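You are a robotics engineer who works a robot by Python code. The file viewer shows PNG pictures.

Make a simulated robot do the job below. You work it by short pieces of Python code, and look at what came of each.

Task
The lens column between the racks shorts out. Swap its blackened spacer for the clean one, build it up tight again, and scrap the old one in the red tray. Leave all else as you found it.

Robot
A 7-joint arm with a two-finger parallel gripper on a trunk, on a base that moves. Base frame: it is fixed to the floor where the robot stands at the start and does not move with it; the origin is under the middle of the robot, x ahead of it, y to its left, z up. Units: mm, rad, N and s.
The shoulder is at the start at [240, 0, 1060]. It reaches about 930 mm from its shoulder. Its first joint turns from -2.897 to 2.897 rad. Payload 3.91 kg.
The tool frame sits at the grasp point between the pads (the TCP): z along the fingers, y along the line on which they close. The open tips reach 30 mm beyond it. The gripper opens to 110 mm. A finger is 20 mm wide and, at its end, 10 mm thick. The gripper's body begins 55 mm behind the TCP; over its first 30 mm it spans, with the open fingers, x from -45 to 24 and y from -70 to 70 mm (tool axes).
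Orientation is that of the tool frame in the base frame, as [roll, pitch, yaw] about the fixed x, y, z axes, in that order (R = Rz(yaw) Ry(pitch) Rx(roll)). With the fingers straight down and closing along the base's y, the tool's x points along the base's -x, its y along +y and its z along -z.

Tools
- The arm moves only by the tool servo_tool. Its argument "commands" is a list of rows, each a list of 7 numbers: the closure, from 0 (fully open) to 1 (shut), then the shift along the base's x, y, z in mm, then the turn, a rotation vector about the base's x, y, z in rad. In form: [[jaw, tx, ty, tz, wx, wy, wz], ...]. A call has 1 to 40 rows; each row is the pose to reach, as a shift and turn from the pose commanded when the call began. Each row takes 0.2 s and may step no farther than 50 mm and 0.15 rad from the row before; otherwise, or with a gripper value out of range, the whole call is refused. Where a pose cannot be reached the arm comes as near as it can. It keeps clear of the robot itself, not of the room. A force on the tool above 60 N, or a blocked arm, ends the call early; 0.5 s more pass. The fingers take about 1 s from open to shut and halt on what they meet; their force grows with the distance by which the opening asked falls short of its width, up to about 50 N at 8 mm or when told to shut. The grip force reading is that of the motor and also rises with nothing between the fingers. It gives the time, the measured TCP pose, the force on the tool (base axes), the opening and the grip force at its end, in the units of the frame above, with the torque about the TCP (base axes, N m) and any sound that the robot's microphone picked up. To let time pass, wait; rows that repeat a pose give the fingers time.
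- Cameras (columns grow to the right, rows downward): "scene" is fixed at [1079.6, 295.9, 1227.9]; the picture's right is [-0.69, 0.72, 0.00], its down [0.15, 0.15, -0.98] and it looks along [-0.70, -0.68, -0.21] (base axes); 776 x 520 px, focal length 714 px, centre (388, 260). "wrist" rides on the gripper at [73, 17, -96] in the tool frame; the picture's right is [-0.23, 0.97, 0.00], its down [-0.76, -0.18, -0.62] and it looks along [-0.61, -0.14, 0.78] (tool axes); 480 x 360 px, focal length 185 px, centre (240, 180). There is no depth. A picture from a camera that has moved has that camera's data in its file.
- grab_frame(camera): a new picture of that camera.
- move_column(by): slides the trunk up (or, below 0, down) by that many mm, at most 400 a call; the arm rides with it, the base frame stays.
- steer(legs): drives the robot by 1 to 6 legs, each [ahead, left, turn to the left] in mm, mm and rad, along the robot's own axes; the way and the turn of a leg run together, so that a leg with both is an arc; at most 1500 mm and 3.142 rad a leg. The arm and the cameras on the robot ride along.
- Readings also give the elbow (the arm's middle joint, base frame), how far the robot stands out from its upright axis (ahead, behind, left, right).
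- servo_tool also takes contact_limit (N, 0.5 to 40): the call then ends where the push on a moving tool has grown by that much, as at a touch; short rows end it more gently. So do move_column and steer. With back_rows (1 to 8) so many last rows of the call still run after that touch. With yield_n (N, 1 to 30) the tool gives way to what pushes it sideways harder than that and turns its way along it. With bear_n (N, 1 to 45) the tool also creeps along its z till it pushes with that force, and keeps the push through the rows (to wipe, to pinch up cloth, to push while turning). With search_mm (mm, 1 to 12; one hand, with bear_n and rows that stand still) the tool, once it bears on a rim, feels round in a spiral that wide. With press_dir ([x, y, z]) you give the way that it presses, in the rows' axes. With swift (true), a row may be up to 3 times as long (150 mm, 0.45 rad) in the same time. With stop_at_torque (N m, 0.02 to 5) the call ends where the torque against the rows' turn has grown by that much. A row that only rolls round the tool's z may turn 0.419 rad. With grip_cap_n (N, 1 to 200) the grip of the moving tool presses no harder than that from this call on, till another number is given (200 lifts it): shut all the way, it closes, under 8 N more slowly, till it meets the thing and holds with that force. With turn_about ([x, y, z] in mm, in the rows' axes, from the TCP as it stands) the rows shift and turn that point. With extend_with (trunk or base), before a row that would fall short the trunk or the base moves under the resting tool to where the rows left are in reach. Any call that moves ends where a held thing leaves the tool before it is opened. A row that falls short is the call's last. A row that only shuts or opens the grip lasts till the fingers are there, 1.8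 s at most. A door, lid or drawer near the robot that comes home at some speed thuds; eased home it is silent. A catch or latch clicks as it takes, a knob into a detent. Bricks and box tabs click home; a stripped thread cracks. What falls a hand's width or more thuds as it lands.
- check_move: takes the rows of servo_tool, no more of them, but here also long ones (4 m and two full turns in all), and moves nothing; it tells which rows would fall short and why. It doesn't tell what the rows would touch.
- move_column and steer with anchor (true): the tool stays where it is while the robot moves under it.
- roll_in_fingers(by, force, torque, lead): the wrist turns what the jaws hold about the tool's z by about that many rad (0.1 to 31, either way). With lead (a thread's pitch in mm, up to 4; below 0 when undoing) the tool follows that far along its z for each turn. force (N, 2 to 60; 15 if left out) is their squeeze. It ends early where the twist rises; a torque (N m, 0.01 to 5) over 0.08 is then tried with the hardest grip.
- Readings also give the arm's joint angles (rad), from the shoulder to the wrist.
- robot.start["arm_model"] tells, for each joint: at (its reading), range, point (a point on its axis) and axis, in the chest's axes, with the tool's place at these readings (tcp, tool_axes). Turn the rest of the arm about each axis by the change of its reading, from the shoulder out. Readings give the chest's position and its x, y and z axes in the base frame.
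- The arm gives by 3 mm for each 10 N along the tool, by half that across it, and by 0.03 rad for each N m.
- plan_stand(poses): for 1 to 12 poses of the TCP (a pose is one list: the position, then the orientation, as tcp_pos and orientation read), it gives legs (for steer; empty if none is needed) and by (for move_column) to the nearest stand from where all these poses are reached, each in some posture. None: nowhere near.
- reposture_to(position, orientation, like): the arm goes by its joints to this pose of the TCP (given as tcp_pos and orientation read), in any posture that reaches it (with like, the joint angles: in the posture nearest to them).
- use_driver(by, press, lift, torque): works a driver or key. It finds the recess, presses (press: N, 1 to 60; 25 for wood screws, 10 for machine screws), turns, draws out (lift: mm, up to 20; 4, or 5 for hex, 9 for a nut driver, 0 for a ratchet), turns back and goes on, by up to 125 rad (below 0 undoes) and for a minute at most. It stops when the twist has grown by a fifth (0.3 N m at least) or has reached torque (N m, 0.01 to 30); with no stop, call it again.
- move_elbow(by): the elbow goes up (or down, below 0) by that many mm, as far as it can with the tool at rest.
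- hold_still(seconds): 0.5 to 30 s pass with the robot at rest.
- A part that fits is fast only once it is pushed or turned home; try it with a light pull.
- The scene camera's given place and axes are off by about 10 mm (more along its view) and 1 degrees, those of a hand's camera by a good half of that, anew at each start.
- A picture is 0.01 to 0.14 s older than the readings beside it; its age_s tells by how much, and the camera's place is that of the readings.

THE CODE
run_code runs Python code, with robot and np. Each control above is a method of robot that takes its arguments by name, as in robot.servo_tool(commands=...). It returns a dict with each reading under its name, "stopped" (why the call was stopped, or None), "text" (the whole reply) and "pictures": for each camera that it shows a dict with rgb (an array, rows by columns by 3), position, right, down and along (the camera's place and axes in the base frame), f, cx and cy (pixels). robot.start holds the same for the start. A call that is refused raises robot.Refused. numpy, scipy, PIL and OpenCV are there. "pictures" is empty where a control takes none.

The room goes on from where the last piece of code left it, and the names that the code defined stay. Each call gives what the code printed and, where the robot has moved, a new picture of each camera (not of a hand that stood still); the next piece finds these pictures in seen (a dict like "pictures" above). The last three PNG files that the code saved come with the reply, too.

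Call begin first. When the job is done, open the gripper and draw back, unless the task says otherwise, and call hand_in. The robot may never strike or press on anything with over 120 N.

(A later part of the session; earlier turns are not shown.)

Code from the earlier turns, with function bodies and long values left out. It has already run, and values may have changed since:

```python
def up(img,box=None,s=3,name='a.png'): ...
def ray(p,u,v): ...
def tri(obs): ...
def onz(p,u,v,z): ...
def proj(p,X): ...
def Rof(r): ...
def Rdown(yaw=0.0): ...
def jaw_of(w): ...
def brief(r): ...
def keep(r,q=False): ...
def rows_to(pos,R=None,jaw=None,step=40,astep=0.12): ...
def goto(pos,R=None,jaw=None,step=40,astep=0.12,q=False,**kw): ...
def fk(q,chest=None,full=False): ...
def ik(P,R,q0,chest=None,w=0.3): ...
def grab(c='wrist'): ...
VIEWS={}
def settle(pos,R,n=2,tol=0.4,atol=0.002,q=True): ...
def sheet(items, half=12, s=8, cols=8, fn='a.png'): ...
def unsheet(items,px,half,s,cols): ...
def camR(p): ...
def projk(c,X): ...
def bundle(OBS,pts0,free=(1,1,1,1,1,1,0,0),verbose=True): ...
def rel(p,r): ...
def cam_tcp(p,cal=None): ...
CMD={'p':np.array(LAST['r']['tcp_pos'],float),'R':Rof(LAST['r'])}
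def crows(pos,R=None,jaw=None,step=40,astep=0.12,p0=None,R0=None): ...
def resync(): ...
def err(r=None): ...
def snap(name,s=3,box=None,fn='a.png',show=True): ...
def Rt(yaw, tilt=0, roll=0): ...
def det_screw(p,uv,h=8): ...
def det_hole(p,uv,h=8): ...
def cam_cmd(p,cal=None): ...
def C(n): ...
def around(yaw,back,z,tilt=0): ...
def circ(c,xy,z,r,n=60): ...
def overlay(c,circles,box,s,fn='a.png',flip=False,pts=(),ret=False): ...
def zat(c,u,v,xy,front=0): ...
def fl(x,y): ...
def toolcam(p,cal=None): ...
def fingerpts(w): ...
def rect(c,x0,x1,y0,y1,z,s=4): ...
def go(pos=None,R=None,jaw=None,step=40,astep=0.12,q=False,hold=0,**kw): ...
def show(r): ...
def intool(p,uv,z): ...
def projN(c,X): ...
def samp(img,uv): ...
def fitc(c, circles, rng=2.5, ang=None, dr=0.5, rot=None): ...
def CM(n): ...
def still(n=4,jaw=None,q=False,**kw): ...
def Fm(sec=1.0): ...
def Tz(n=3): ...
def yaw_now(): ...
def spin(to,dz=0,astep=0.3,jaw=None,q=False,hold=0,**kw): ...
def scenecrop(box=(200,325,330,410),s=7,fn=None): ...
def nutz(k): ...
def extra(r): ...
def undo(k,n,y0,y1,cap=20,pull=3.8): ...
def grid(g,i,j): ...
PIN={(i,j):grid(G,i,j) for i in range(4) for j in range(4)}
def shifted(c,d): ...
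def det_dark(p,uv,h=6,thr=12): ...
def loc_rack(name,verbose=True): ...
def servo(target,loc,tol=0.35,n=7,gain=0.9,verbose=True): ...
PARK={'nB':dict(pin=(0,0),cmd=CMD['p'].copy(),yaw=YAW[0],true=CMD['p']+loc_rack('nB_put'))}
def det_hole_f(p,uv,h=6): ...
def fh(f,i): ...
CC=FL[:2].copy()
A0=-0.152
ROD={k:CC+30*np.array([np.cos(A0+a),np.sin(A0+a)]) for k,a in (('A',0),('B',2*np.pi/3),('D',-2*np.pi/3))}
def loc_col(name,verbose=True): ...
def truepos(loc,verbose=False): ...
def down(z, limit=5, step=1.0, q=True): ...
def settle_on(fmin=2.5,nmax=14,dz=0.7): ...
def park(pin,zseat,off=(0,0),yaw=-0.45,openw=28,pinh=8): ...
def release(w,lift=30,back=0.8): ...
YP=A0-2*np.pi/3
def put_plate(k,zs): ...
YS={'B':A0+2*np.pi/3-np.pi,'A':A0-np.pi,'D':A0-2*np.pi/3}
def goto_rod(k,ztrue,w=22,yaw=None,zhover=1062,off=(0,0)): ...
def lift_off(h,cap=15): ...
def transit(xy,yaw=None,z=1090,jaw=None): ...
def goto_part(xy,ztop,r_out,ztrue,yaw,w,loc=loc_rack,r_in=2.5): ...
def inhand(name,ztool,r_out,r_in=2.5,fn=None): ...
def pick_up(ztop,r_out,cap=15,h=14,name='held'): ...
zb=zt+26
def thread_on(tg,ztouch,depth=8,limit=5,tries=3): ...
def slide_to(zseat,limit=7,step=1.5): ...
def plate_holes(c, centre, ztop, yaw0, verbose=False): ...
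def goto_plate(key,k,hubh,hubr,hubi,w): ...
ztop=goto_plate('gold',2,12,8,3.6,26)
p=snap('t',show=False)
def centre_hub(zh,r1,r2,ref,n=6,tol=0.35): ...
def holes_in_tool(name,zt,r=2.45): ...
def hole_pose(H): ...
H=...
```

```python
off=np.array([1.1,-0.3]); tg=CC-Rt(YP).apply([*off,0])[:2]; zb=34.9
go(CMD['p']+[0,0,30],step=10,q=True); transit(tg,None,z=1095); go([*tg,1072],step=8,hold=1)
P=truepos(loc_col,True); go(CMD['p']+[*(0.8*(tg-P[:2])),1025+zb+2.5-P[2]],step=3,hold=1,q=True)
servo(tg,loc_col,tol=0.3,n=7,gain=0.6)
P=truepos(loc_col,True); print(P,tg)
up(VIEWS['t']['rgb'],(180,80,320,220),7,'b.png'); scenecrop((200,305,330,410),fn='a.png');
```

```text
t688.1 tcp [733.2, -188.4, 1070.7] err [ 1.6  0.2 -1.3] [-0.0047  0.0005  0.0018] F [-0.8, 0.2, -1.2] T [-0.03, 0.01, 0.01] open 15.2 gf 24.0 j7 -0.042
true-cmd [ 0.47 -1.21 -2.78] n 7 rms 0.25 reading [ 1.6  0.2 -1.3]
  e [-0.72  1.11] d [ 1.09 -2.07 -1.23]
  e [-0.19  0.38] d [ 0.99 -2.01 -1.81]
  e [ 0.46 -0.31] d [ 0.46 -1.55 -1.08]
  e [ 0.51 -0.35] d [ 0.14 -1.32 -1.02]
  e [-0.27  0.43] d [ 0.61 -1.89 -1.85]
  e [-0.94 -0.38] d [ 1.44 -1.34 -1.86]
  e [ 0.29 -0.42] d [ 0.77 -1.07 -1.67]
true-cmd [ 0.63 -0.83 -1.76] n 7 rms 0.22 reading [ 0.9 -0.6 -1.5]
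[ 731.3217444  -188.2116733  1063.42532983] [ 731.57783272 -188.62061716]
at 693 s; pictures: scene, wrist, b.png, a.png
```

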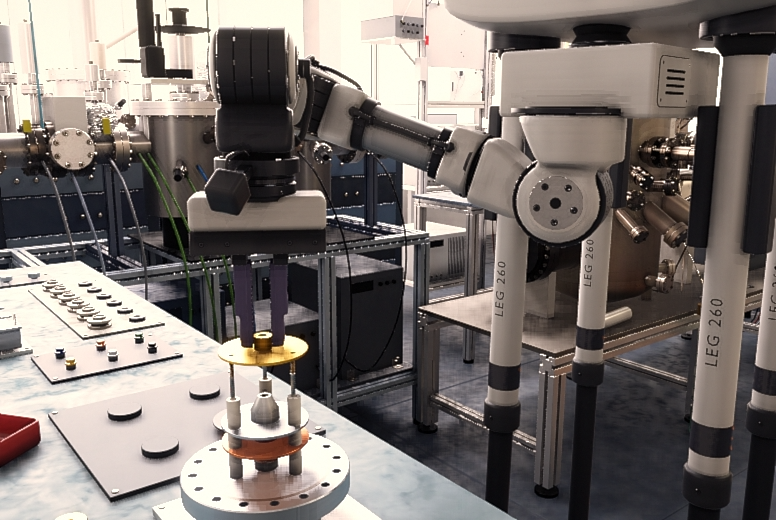

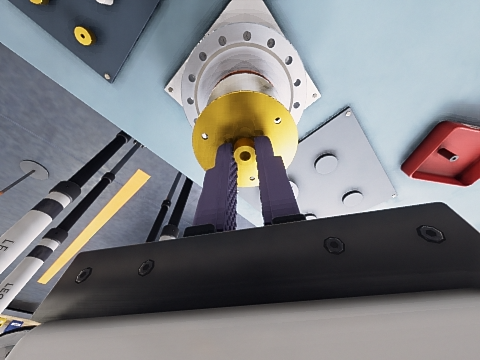

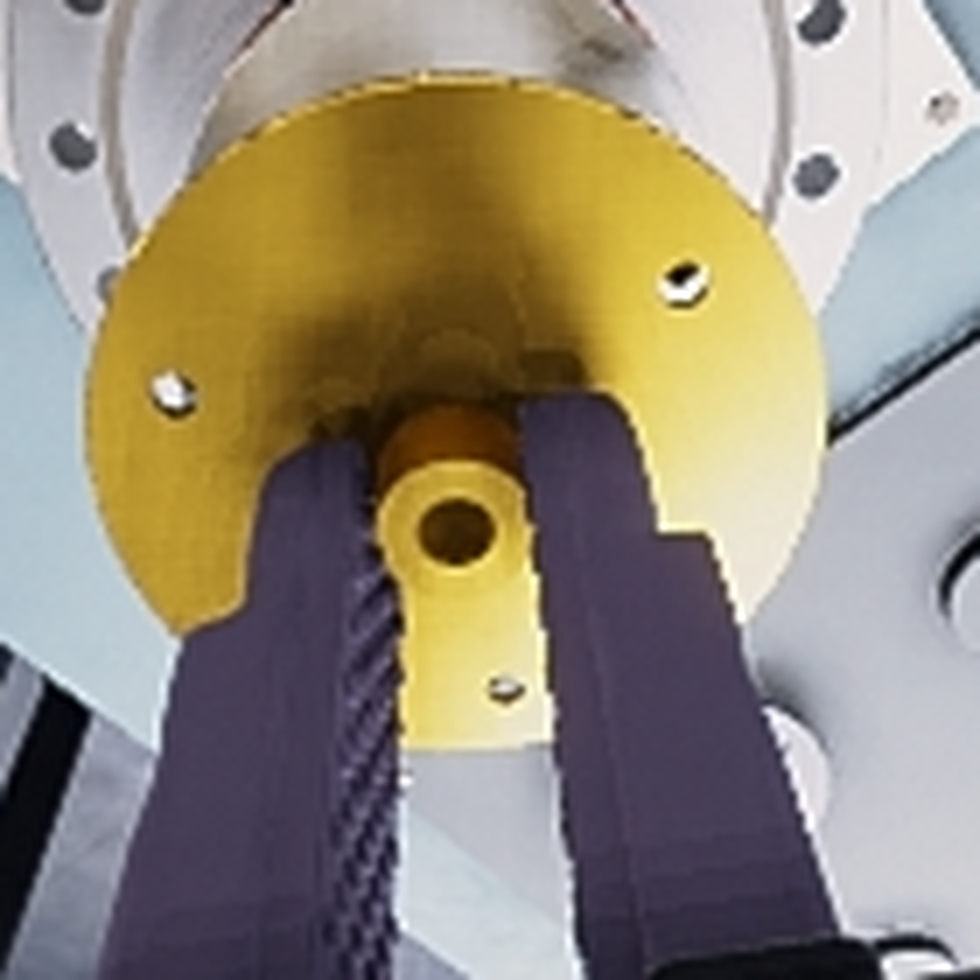

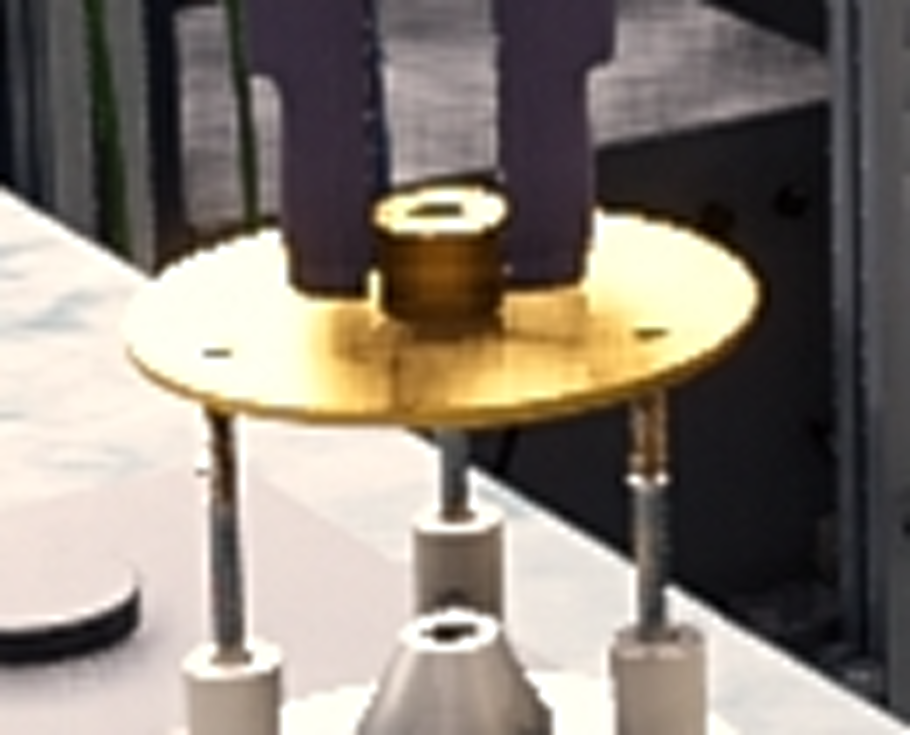

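```python
r=down(CMD['p'][2]-12,limit=3.5,step=0.7,q=False)
P=truepos(loc_col,True); print(P,tg,'depth',1025+zb-P[2])
up(VIEWS['t']['rgb'],(180,80,320,220),7,'b.png'); scenecrop((200,305,330,410),fn='a.png');
```

```text
t697.1 tcp [731.1, -188.0, 1051.3] err [ 0.4 -0.6 -1.9] [-0.0047  0.0005  0.0018] F [-0.3, 0.0, -0.8] T [0.03, 0.0, 0.04] open 15.2 gf 24.0 j7 -0.026
true-cmd [ 0.41 -1.32 -1.92] n 6 rms 0.3 reading [ 0.4 -0.6 -1.9]
[ 731.09511716 -188.70636557 1051.26081457] [ 731.57783272 -188.62061716] depth 8.639185429544114
at 697 s; pictures: scene, wrist, b.png, a.png
```

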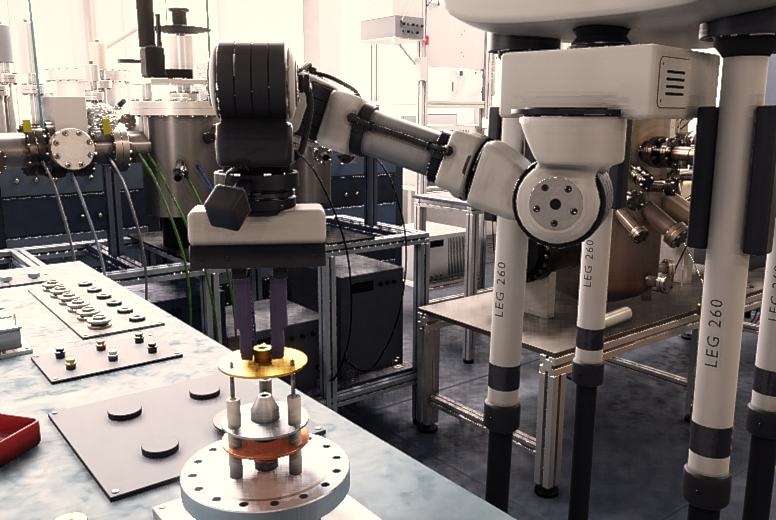

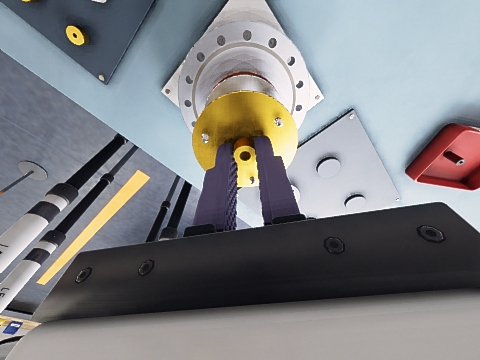

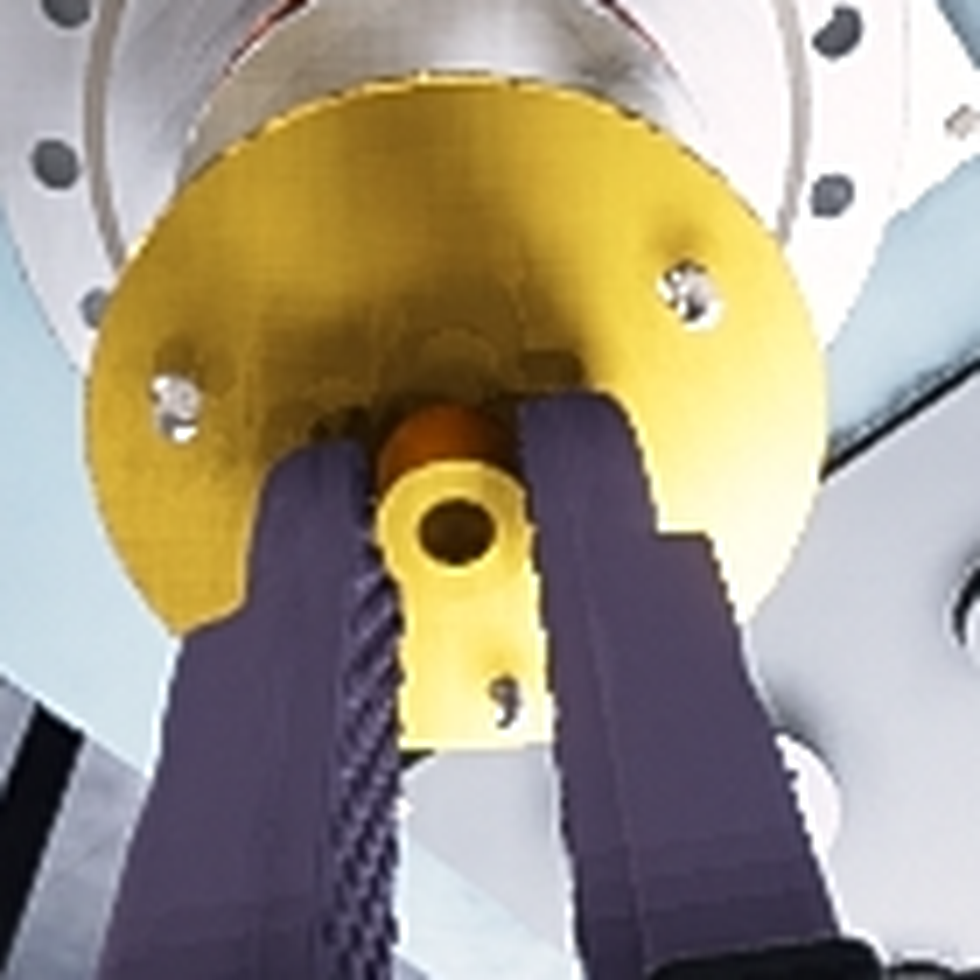

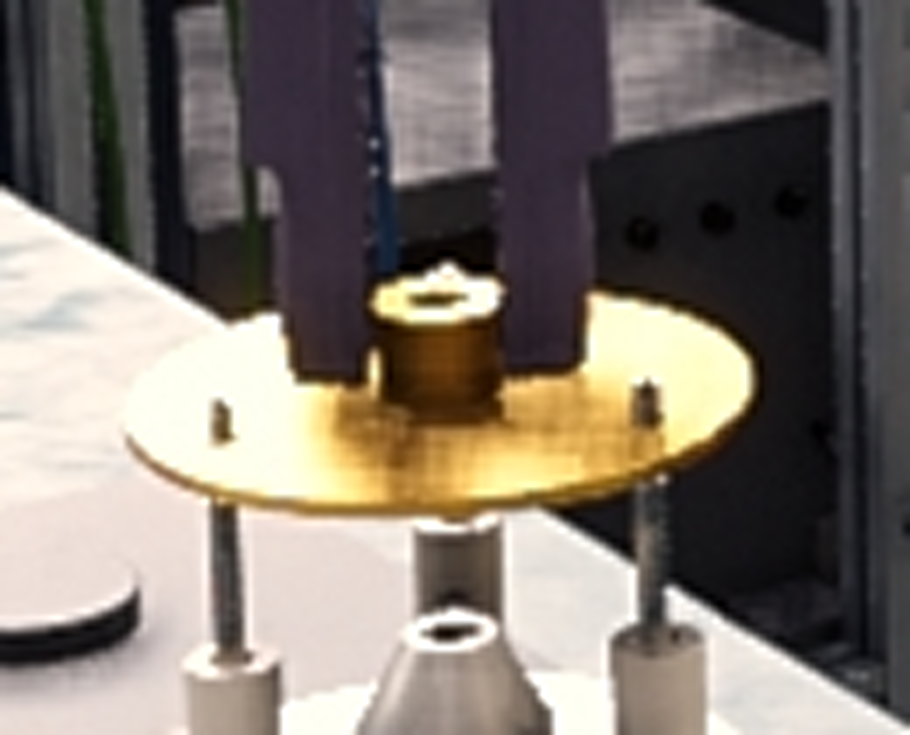

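```python
P=slide_to(991.3+zb,limit=6,step=1.2)
assert abs(P[2]-(991.3+zb))<2
release(23,40); snap('t',7,(180,80,320,220),'b.png'); scenecrop((200,325,330,440),fn='a.png');
```

```text
t701.7 tcp [732.2, -189.1, 1028.8] err [ 1.5 -1.7 -0.3] [-0.0047  0.0005  0.0018] F [-0.1, 0.4, -1.2] T [0.0, 0.03, 0.01] open 15.2 gf 24.2 j7 -0.017
t704.5 tcp [731.6, -188.8, 1026.5] err [ 0.9 -1.4  0.2] [-0.0044 -0.0023  0.0018] F [0.87, -1.02, 2.63] T [0.06, 0.01, -0.03] open 15.2 gf 24.6 j7 -0.014
seated at [ 731.45 -188.64 1026.22] expected 1026.2
t707.6 tcp [729.9, -187.1, 1065.8] err [-0.8  0.3 -1.3] [-0.0032 -0.0008  0.0018] F [-0.7, -0.3, -0.9] T [0.01, 0.0, 0.02] open 23.0 gf 0.0 j7 -0.031
at 708 s; pictures: scene, wrist, b.png, a.png
```

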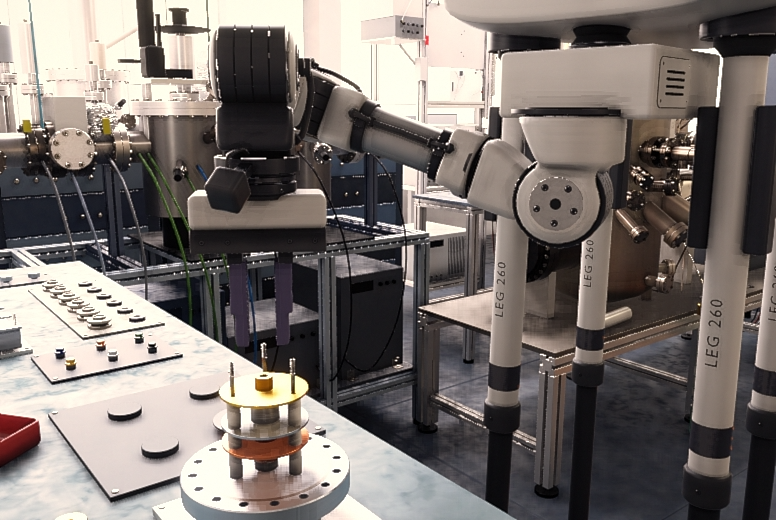

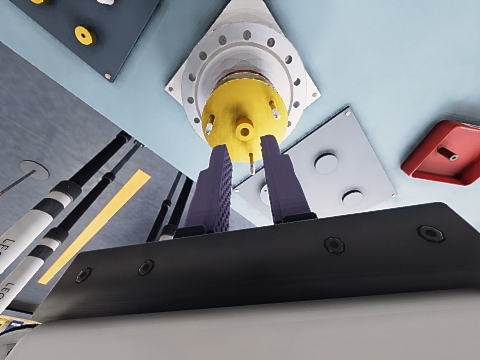

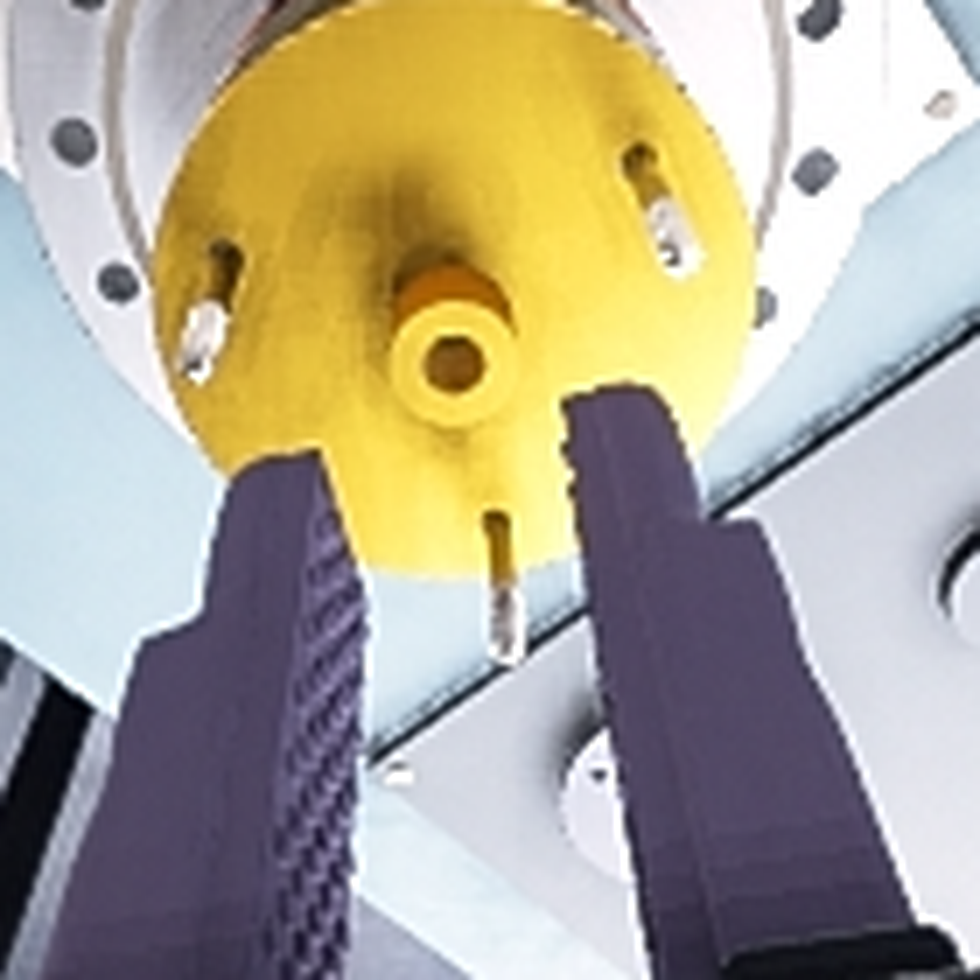

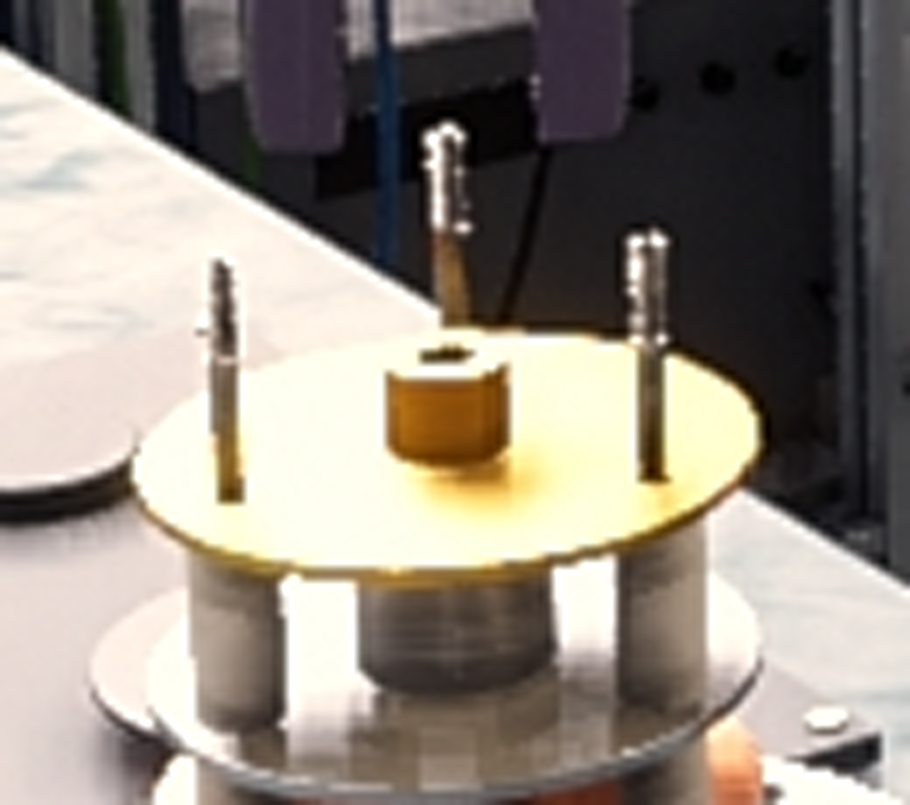

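```python
def refit_spacer(key,k):
    X,P=goto_part(PIN[PARK[key]['pin']],881.5,6,899.5,-1.2,22)
    zt,off=pick_up(881.5,6)
    tg=ROD[k]-Rt(YS[k]).apply([*off,0])[:2]; zb=zt+16
    transit(tg,YS[k],z=1095); go([*tg,1025+zb+10],step=8,hold=1,q=True)
    thread_on(tg,1025+zb,tries=4)
    P=slide_to(993.3+zb); assert abs(P[2]-(993.3+zb))<2.2
    release(22,40); scenecrop((200,325,330,440),fn='a.png')
refit_spacer('sD','D')
```

```text
part at [765.03 -14.91] hand [765.38 -14.05 914.42]
  part at [765.58 -14.96] hand [766.18 -15.88 903.64]
  part at [765.53 -14.16] hand [766.14 -15.07 900.26]
  part at [765.53 -14.16] hand [765.26 -14.3  900.26]
t717.9 tcp [764.3, -15.3, 900.8] err [ 0.1 -0.8 -0.6] [ 0.002  -0.0052 -0.0056] F [-0.02, -0.15, 0.1] T [-0.01, 0.01, -0.02] open 10.5 gf 23.5 j7 -0.698
true-cmd [ 1.16 -0.18 -0.78] n 4 rms 0.74
t720.4 tcp [765.0, -15.0, 915.5] err [ 0.8 -0.5  0.1] [ 0.002  -0.0052 -0.0056] F [-0.1, -0.4, -0.2] T [0.0, 0.0, 0.02] open 10.5 gf 23.6 j7 -0.702
top at tool z 19.2 offset [-0.4  -0.15] [-0.5  -0.25]
  e [1.46 0.22] d [-0.96 -1.25 -0.59]
  e [-0.06  0.29] d [-0.31 -1.45 -0.92]
t732.7 tcp [714.9, -210.5, 1052.6] err [ 1.7 -0.3 -0.5] [ 0.0004 -0.0018  0.0004] F [-1.3, 0.7, 0.6] T [0.02, 0.02, -0.01] open 10.5 gf 24.4 j7 2.712
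at [ 712.97 -211.51 1052.93] depth 7.2 xy err [ 0.1  -0.14]
t736.4 tcp [714.5, -210.3, 1029.6] err [ 1.3 -0.1 -0. ] [ 0.0004 -0.0018  0.0024] F [-1.6, 1.6, 0.8] T [0.03, 0.03, -0.01] open 10.5 gf 23.9 j7 2.723
t738.5 tcp [714.4, -211.3, 1028.4] err [ 1.2 -1.1  0.9] [ 0.0021 -0.0001  0.0024] F [-1.61, 2.4, 3.09] T [0.06, 0.0, 0.0] open 10.5 gf 24.1 j7 2.723
seated at [ 712.93 -211.23 1028.8 ] expected 1028.5
t741.6 tcp [712.1, -211.4, 1068.4] err [-1.1 -1.2  0.1] [ 0.0014 -0.0022  0.0024] F [-0.5, 0.4, -0.3] T [-0.03, -0.04, 0.02] open 22.4 gf 0.1 j7 2.7
at 742 s; pictures: scene, wrist, b.png, a.png
```

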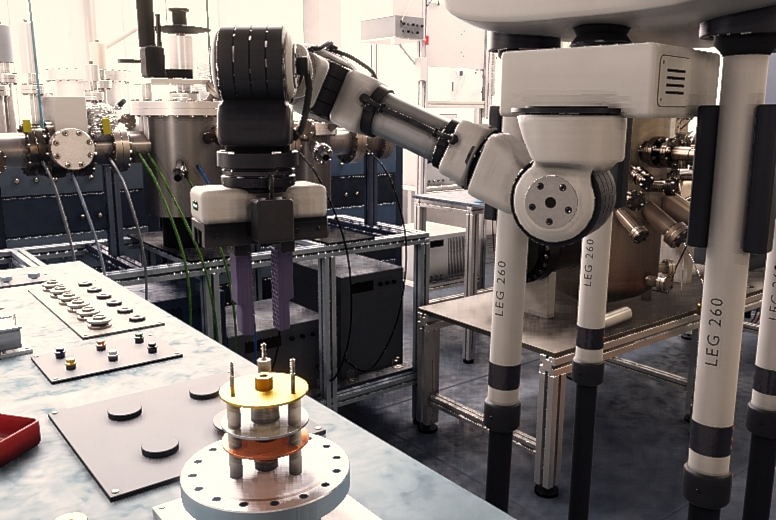

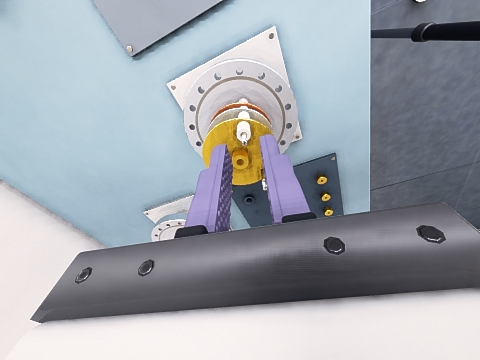

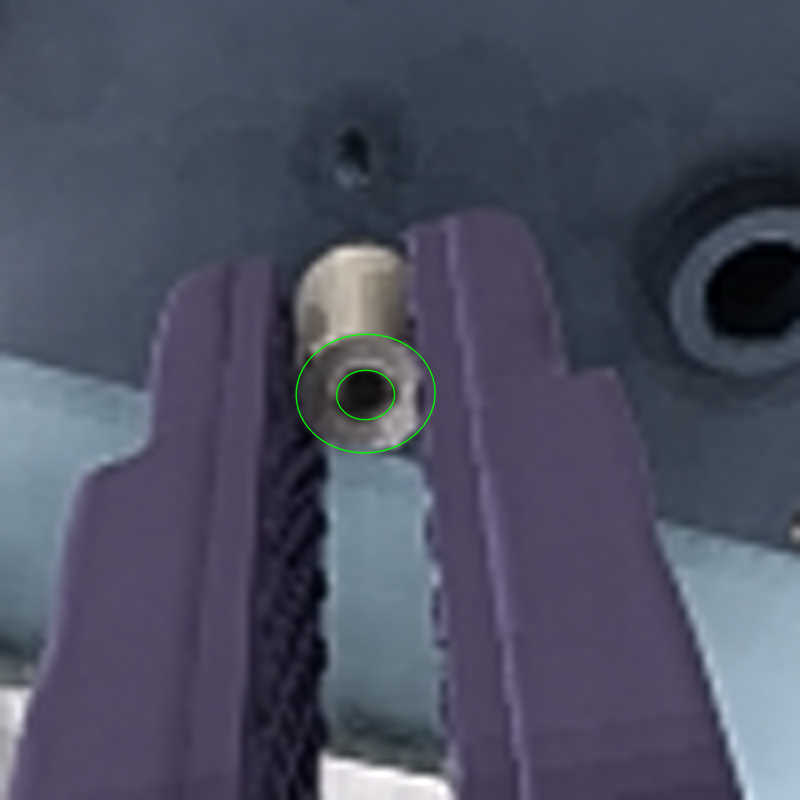

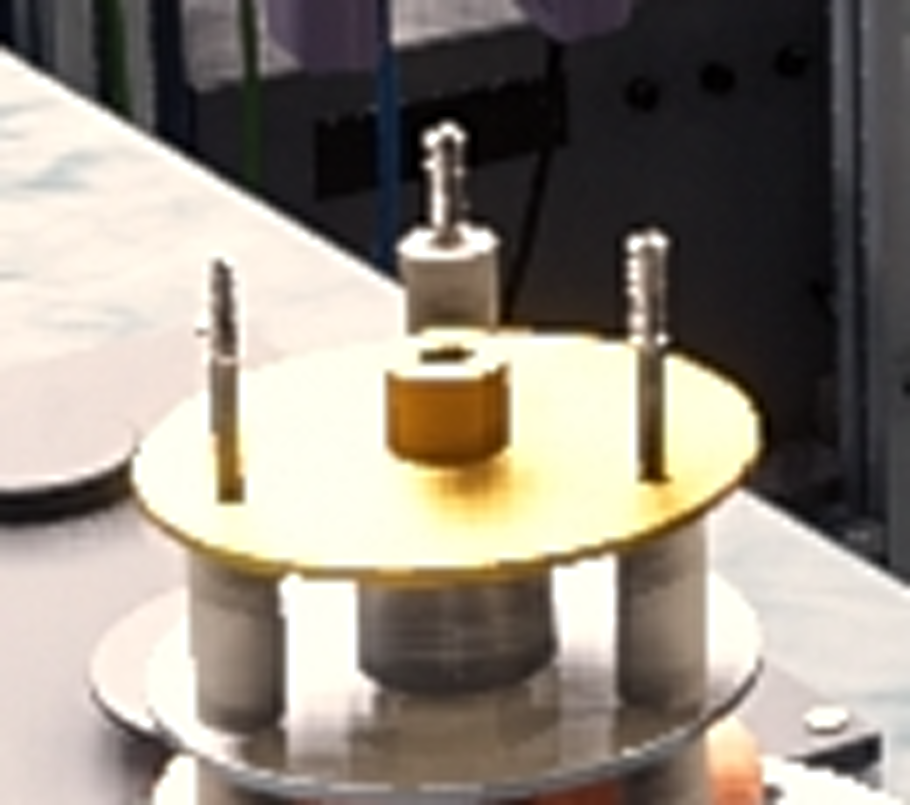

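```python
refit_spacer('sA','A')
```

```text
part at [723.31  39.93] hand [724.33  41.03 918.44]
  part at [723.51  40.23] hand [723.57  39.94 901.46]
  part at [723.66  40.23] hand [724.07  40.67 899.61]
  part at [723.66  40.03] hand [723.4   40.02 899.45]
t753.7 tcp [724.5, 39.7, 898.6] err [ 2.4 -1.2 -1. ] [ 0.0017 -0.0043 -0.0026] F [0.3, 0.18, 0.0] T [0.0, -0.01, 0.03] open 11.2 gf 18.8 j7 -0.515
true-cmd [ 1.73 -1.02  0.17] n 6 rms 0.43
t756.1 tcp [722.1, 40.5, 913.4] err [-0.  -0.4 -0.2] [ 0.0017 -0.0043 -0.0026] F [0.4, -0.2, 0.3] T [-0.02, -0.01, 0.01] open 11.2 gf 18.9 j7 -0.518
top at tool z 18.3 offset [ 0.45 -0.1 ] [ 0.6 -0.2]
  e [-0.13  0.35] d [ 0.72 -1.44 -1.04]
  e [0.41 0.37] d [ 0.25 -1.67 -1.05]
  e [ 0.98 -0.23] d [-0.57 -1.29 -1.24]
  e [-0.33 -0.35] d [ 0.16 -1.03 -0.98]
  e [-0.45 -0.28] d [ 0.48 -0.89 -0.97]
  e [-0.61 -0.34] d [ 0.91 -0.67  0.09]
t770.5 tcp [759.7, -192.5, 1051.2] err [-0.7 -1.1 -0.9] [ 0.0006 -0.0001  0.002 ] F [-0.7, 0.8, 1.2] T [0.02, -0.01, 0.01] open 11.2 gf 18.4 j7 0.998
at [ 760.3  -192.76 1051.71] depth 7.6 xy err [-0.76 -0.54]
t774.1 tcp [759.7, -192.6, 1026.8] err [-0.7 -1.2 -2.2] [ 0.0006 -0.0001  0.002 ] F [-0.3, 1.3, -0.8] T [0.0, 0.01, 0.0] open 11.2 gf 18.9 j7 1.005
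t776.9 tcp [760.4, -192.5, 1027.0] err [ 0.  -1.1  0.8] [-0.002  -0.0027  0.002 ] F [0.22, 0.43, 2.94] T [-0.02, -0.02, 0.02] open 11.2 gf 18.0 j7 1.005
seated at [ 760.57 -192.59 1026.94] expected 1027.6
t780.0 tcp [759.4, -191.5, 1067.2] err [-1.  -0.1  0.2] [-0.003  -0.0026  0.002 ] F [-0.4, -0.1, 0.4] T [-0.02, 0.0, 0.01] open 21.8 gf 0.0 j7 0.993
at 780 s; pictures: scene, wrist, b.png, a.png
```

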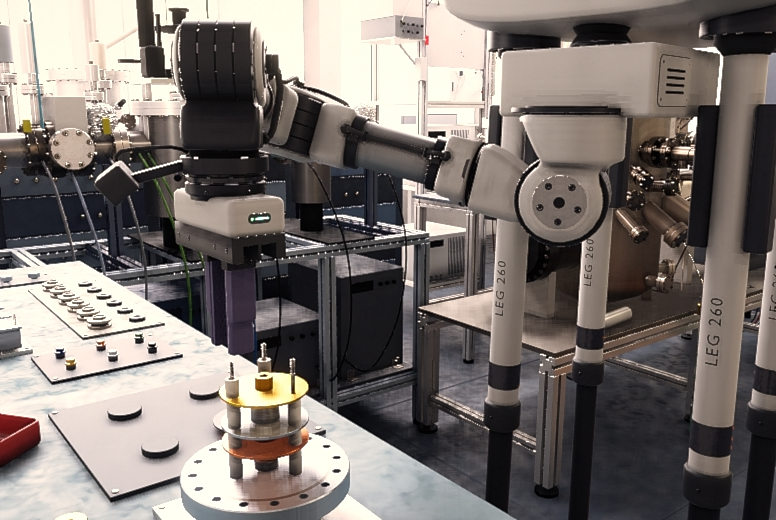

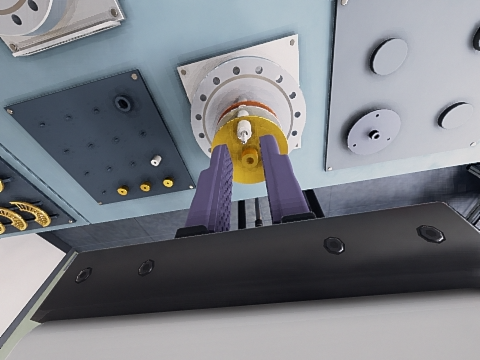

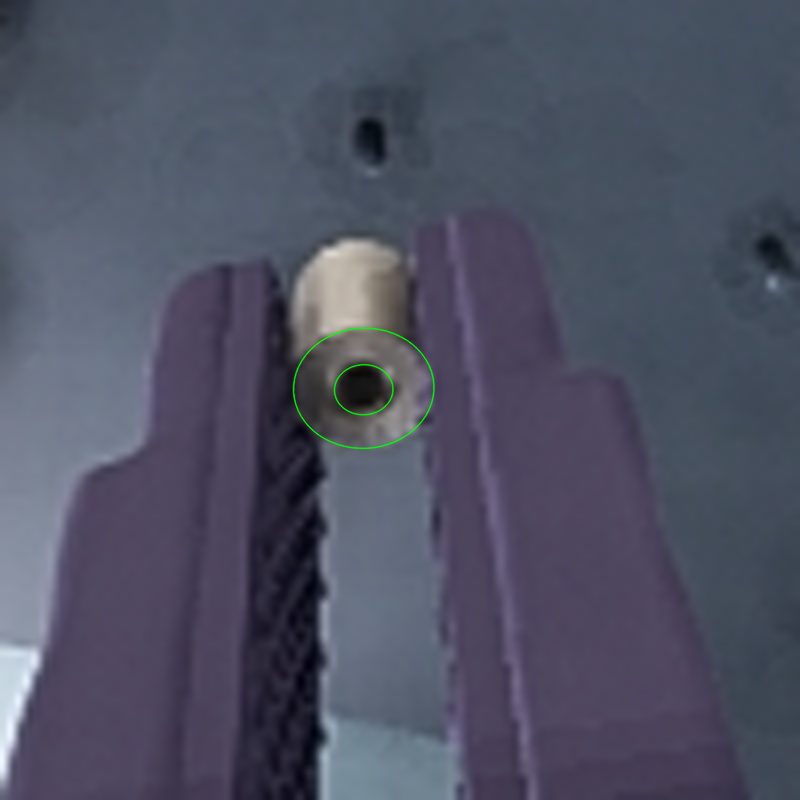

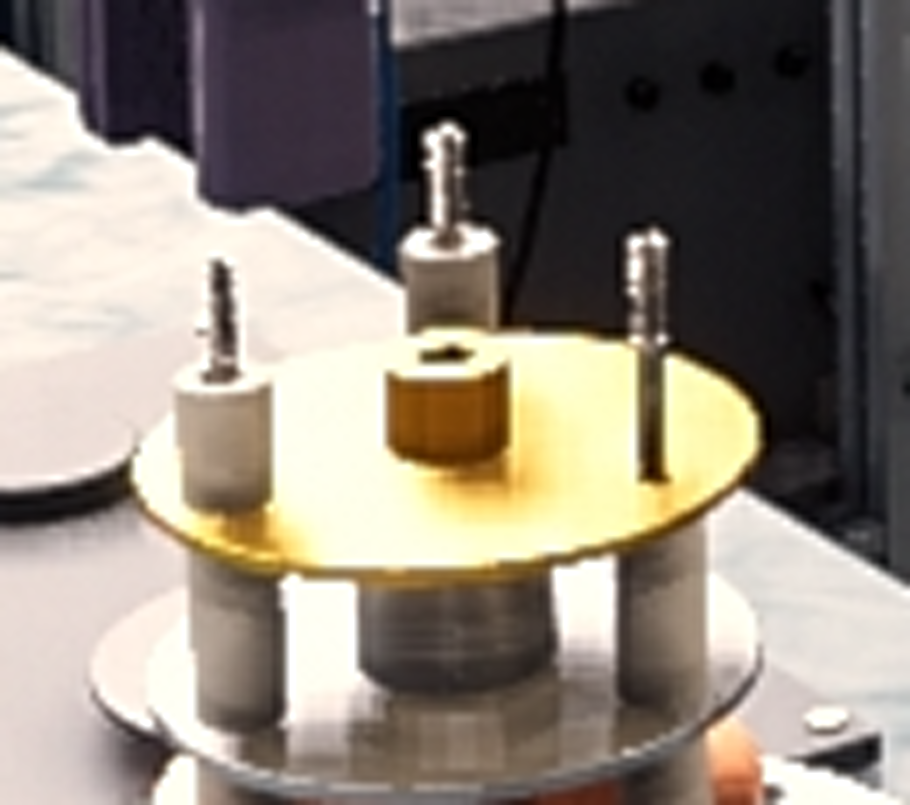

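```python
refit_spacer('sB','B')
```

```text
part at [715.8   -8.15] hand [715.95  -7.11 916.64]
  part at [716.25  -8.1 ] hand [716.5   -9.34 903.01]
  part at [716.35  -8.1 ] hand [716.49  -7.92 899.29]
t790.9 tcp [716.4, -8.9, 899.2] err [ 0.8 -1.4 -0.7] [ 0.0035 -0.0036 -0.0016] F [-0.05, 0.1, 0.17] T [0.01, 0.02, 0.02] open 10.3 gf 22.6 j7 -0.574
true-cmd [ 0.64 -0.17 -0.54] n 6 rms 0.66
t793.4 tcp [717.2, -7.5, 912.8] err [ 1.6  0.  -1.1] [ 0.0035 -0.0036 -0.0016] F [0.2, 0.7, -0.4] T [-0.02, -0.02, -0.05] open 10.3 gf 23.1 j7 -0.581
top at tool z 17.8 offset [-0.65 -0.4 ] [-0.55 -0.35]
  e [-0.37  0.42] d [-0.1   0.18 -1.17]
  e [-0.35  0.32] d [ 0.09  0.03 -1.01]
  e [ 0.38 -0.38] d [-0.42  0.54 -0.94]
  e [-0.37  0.35] d [ 0.1   0.04 -1.1 ]
  e [-0.32  0.3 ] d [ 0.27 -0.12 -1.09]
  e [-0.31  0.28] d [ 0.46 -0.28 -1.08]
t805.0 tcp [721.7, -160.1, 1049.6] err [ 0.8 -1.3 -1.1] [ 0.0017 -0.0043 -0.0016] F [1.4, -2.3, 0.8] T [-0.03, -0.02, 0.0] open 10.3 gf 23.3 j7 -0.956
at [ 721.64 -159.78 1049.79] depth 9.0 xy err [ 0.37 -0.8 ]
t807.2 tcp [721.0, -161.1, 1044.2] err [ 0.1 -2.3 -1.1] [-0.     -0.0082  0.0004] F [-0.5, -0.2, 0.3] T [-0.03, 0.03, 0.01] open 10.3 gf 23.8 j7 -0.955
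    > stopped in row 9: the force on the tool changed by as much as was asked; the commanded pose now lies on the row's line, as far along as the tool got
stopped at [ 722.  -159.9 1044.3]
Traceback (most recent call last):
  File "code75", line 1, in <module>
    refit_spacer('sB','B')
    ~~~~~~~~~~~~^^^^^^^^^^
  File "code73", line 8, in refit_spacer
    P=slide_to(993.3+zb); assert abs(P[2]-(993.3+zb))<2.2
                                 ^^^^^^^^^^^^^^^^^^^^^^^^
AssertionError
at 807 s; pictures: scene, wrist, a.png, b.png
```

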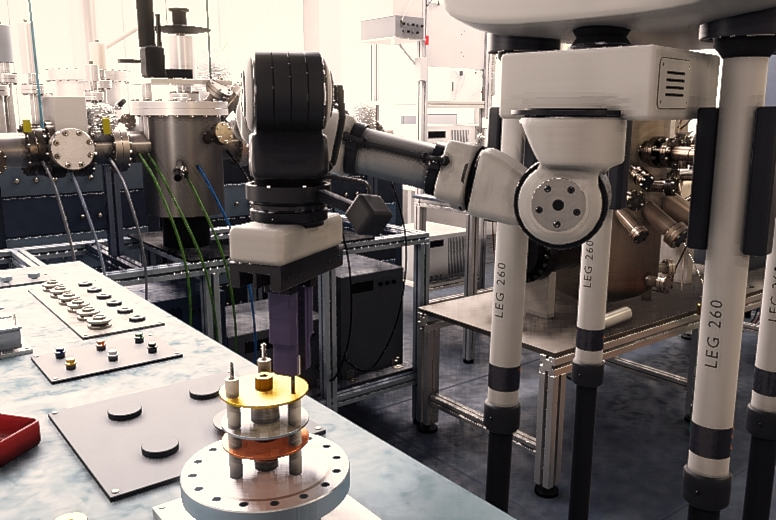

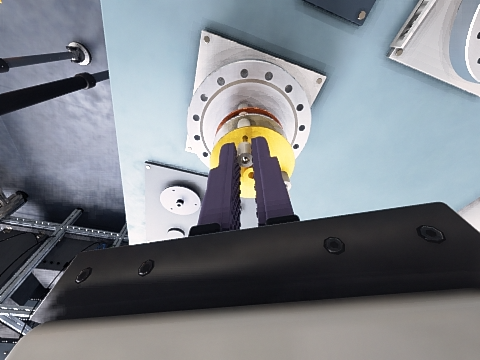

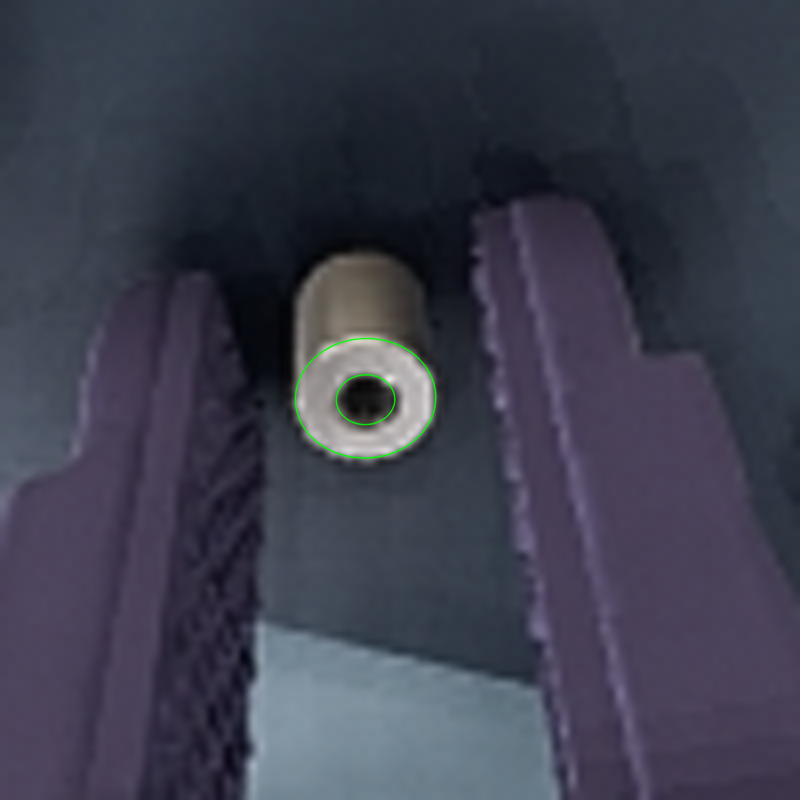

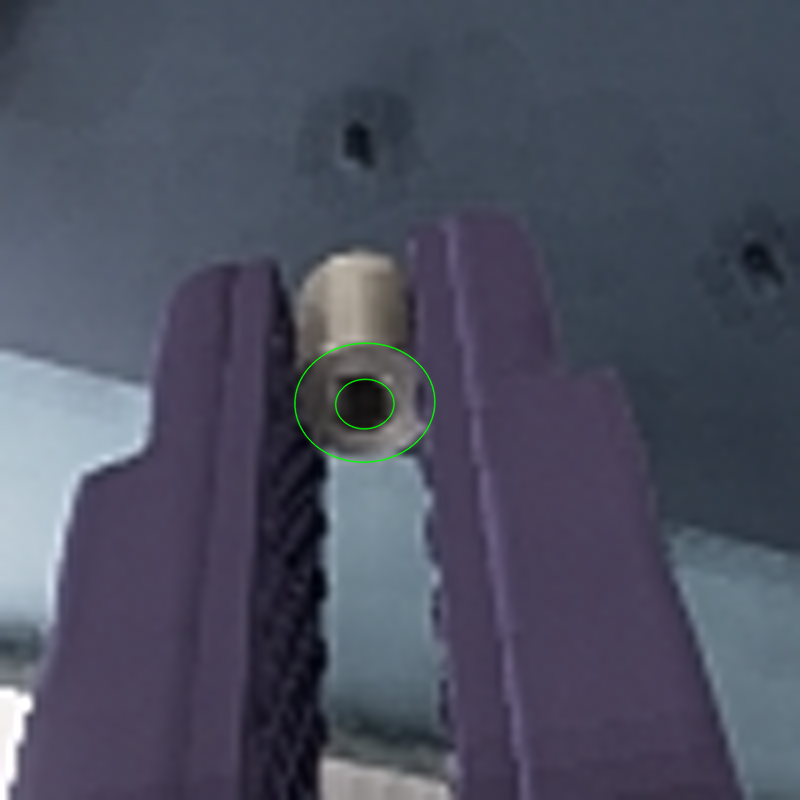

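```python
zb=17.8+16
for i in range(6):
    r=go(CMD['p']-[0,0,0.8],hold=2,q=True); print(r['tcp_pos'],r['mean force'])
    if r['mean force'][2]>4: break
print(truepos(loc_col,True)); up(VIEWS['t']['rgb'],(200,110,300,210),8,'b.png'); scenecrop((200,325,330,440),fn='a.png');
```

```text
[721.0, -161.1, 1044.1] [1.73, -1.92, 2.01]
[721.5, -160.0, 1042.8] [1.84, -2.34, 2.19]
[721.3, -160.4, 1040.6] [0.15, -0.68, -0.3]
[721.3, -160.5, 1040.6] [0.14, 0.1, 0.17]
[720.8, -159.9, 1038.8] [0.23, 0.15, -0.08]
[721.1, -159.7, 1038.4] [0.33, -0.02, -0.32]
true-cmd [ 0.68 -0.77 -2.1 ] n 11 rms 0.17 reading [ 0.2 -0.9 -2.1]
[ 721.61504024 -159.58451243 1038.43825681]
at 811 s; pictures: scene, wrist, b.png, a.png
```

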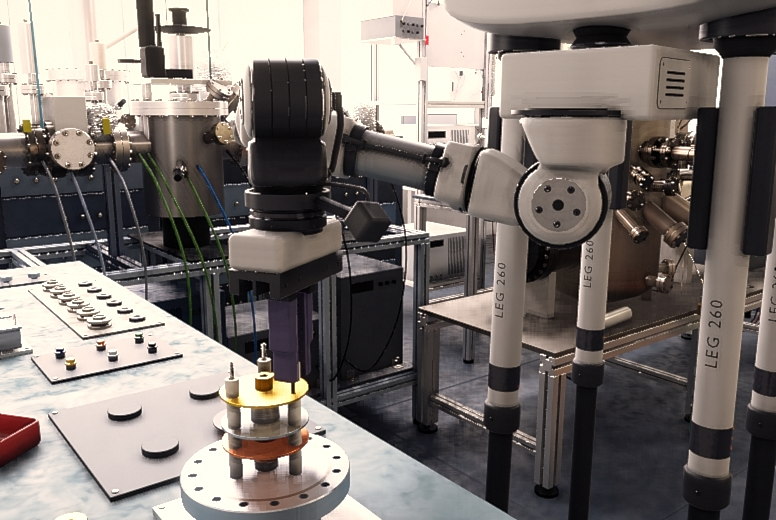

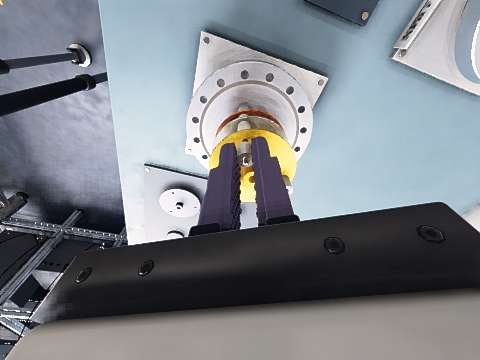

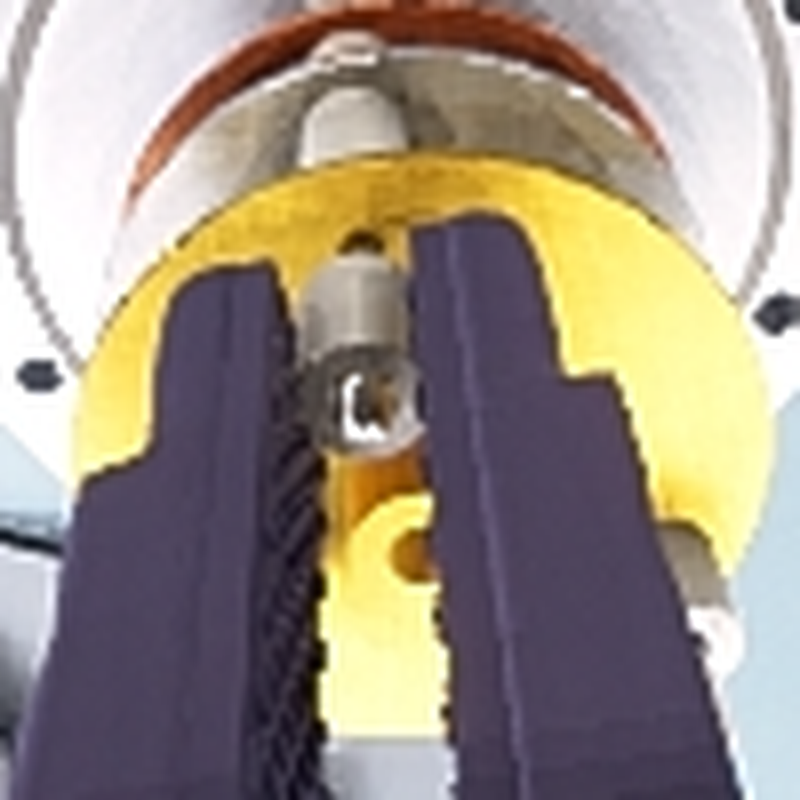

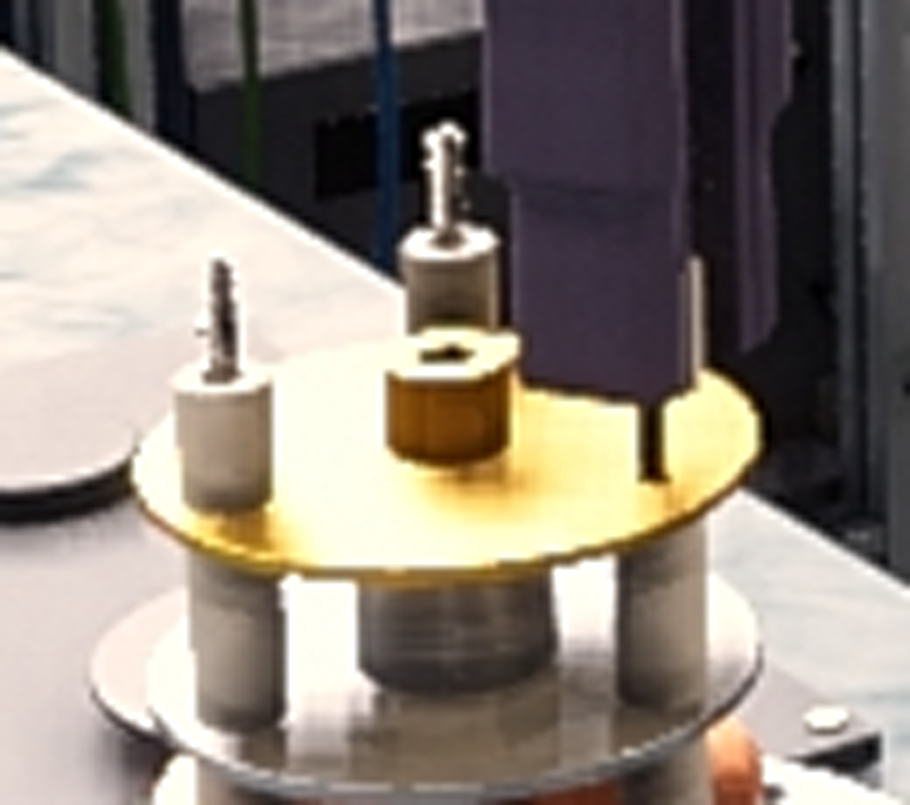

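```python
P=slide_to(993.3+zb); assert abs(P[2]-(993.3+zb))<2.2
release(22,40); scenecrop((200,325,330,440),fn='c.png')
ztop=goto_plate('top',1,10,7,3.8,24); print(ztop)
tc=toolcam(VIEWS['top_put']); ref=fitc(tc,[((0,0),22.5,7),((0,0),22.5,3.8)],rng=3); print('ref',ref,hole_pose(holes_in_tool('top_put',32.5)))
centre_hub(22.5,7,3.8,np.array([0,-0.3]))
snap('t',show=False); H=holes_in_tool('t',32.5); print(hole_pose(H))
overlay(toolcam(VIEWS['t']),[(h,32.5,2.45) for h in H],(180,80,320,220),7)
```

```text
t813.1 tcp [721.7, -159.6, 1029.2] err [ 0.8 -0.8 -1. ] [ 0.0055 -0.006  -0.0036] F [1.4, -2.0, 1.3] T [-0.07, -0.02, 0.02] open 10.3 gf 23.7 j7 -0.949
t817.3 tcp [721.2, -160.5, 1026.2] err [ 0.3 -1.7  0.2] [ 0.0005 -0.0069 -0.0026] F [2.08, -2.48, 4.97] T [-0.03, -0.01, -0.01] open 10.3 gf 23.0 j7 -0.949
seated at [ 721.8  -159.63 1026.52] expected 1027.1
t820.8 tcp [721.6, -159.6, 1063.3] err [ 0.7 -0.8 -3.5] [ 0.0026 -0.0039 -0.0016] F [-0.1, -1.1, -0.2] T [0.02, 0.02, 0.01] open 22.3 gf 0.0 j7 -0.958
  hub-cmd [0.4 2.3] z 922.6
  hub-cmd [-0.15  1.5 ] z 913.2
877.7850603936831
ref [ 0.65 -0.3 ] (array([ 0.7 , -0.28]), np.float64(0.0019), np.float64(52.06))
  o [-0.85 -0.1 ]
  o [0.2 1.3]
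  o [0.4 0.2]
  o [-0.25  0.2 ]
(array([-0.5 , -0.07]), np.float64(-0.0039), np.float64(51.41))
at 830 s; pictures: scene, wrist, c.png, a.png
```

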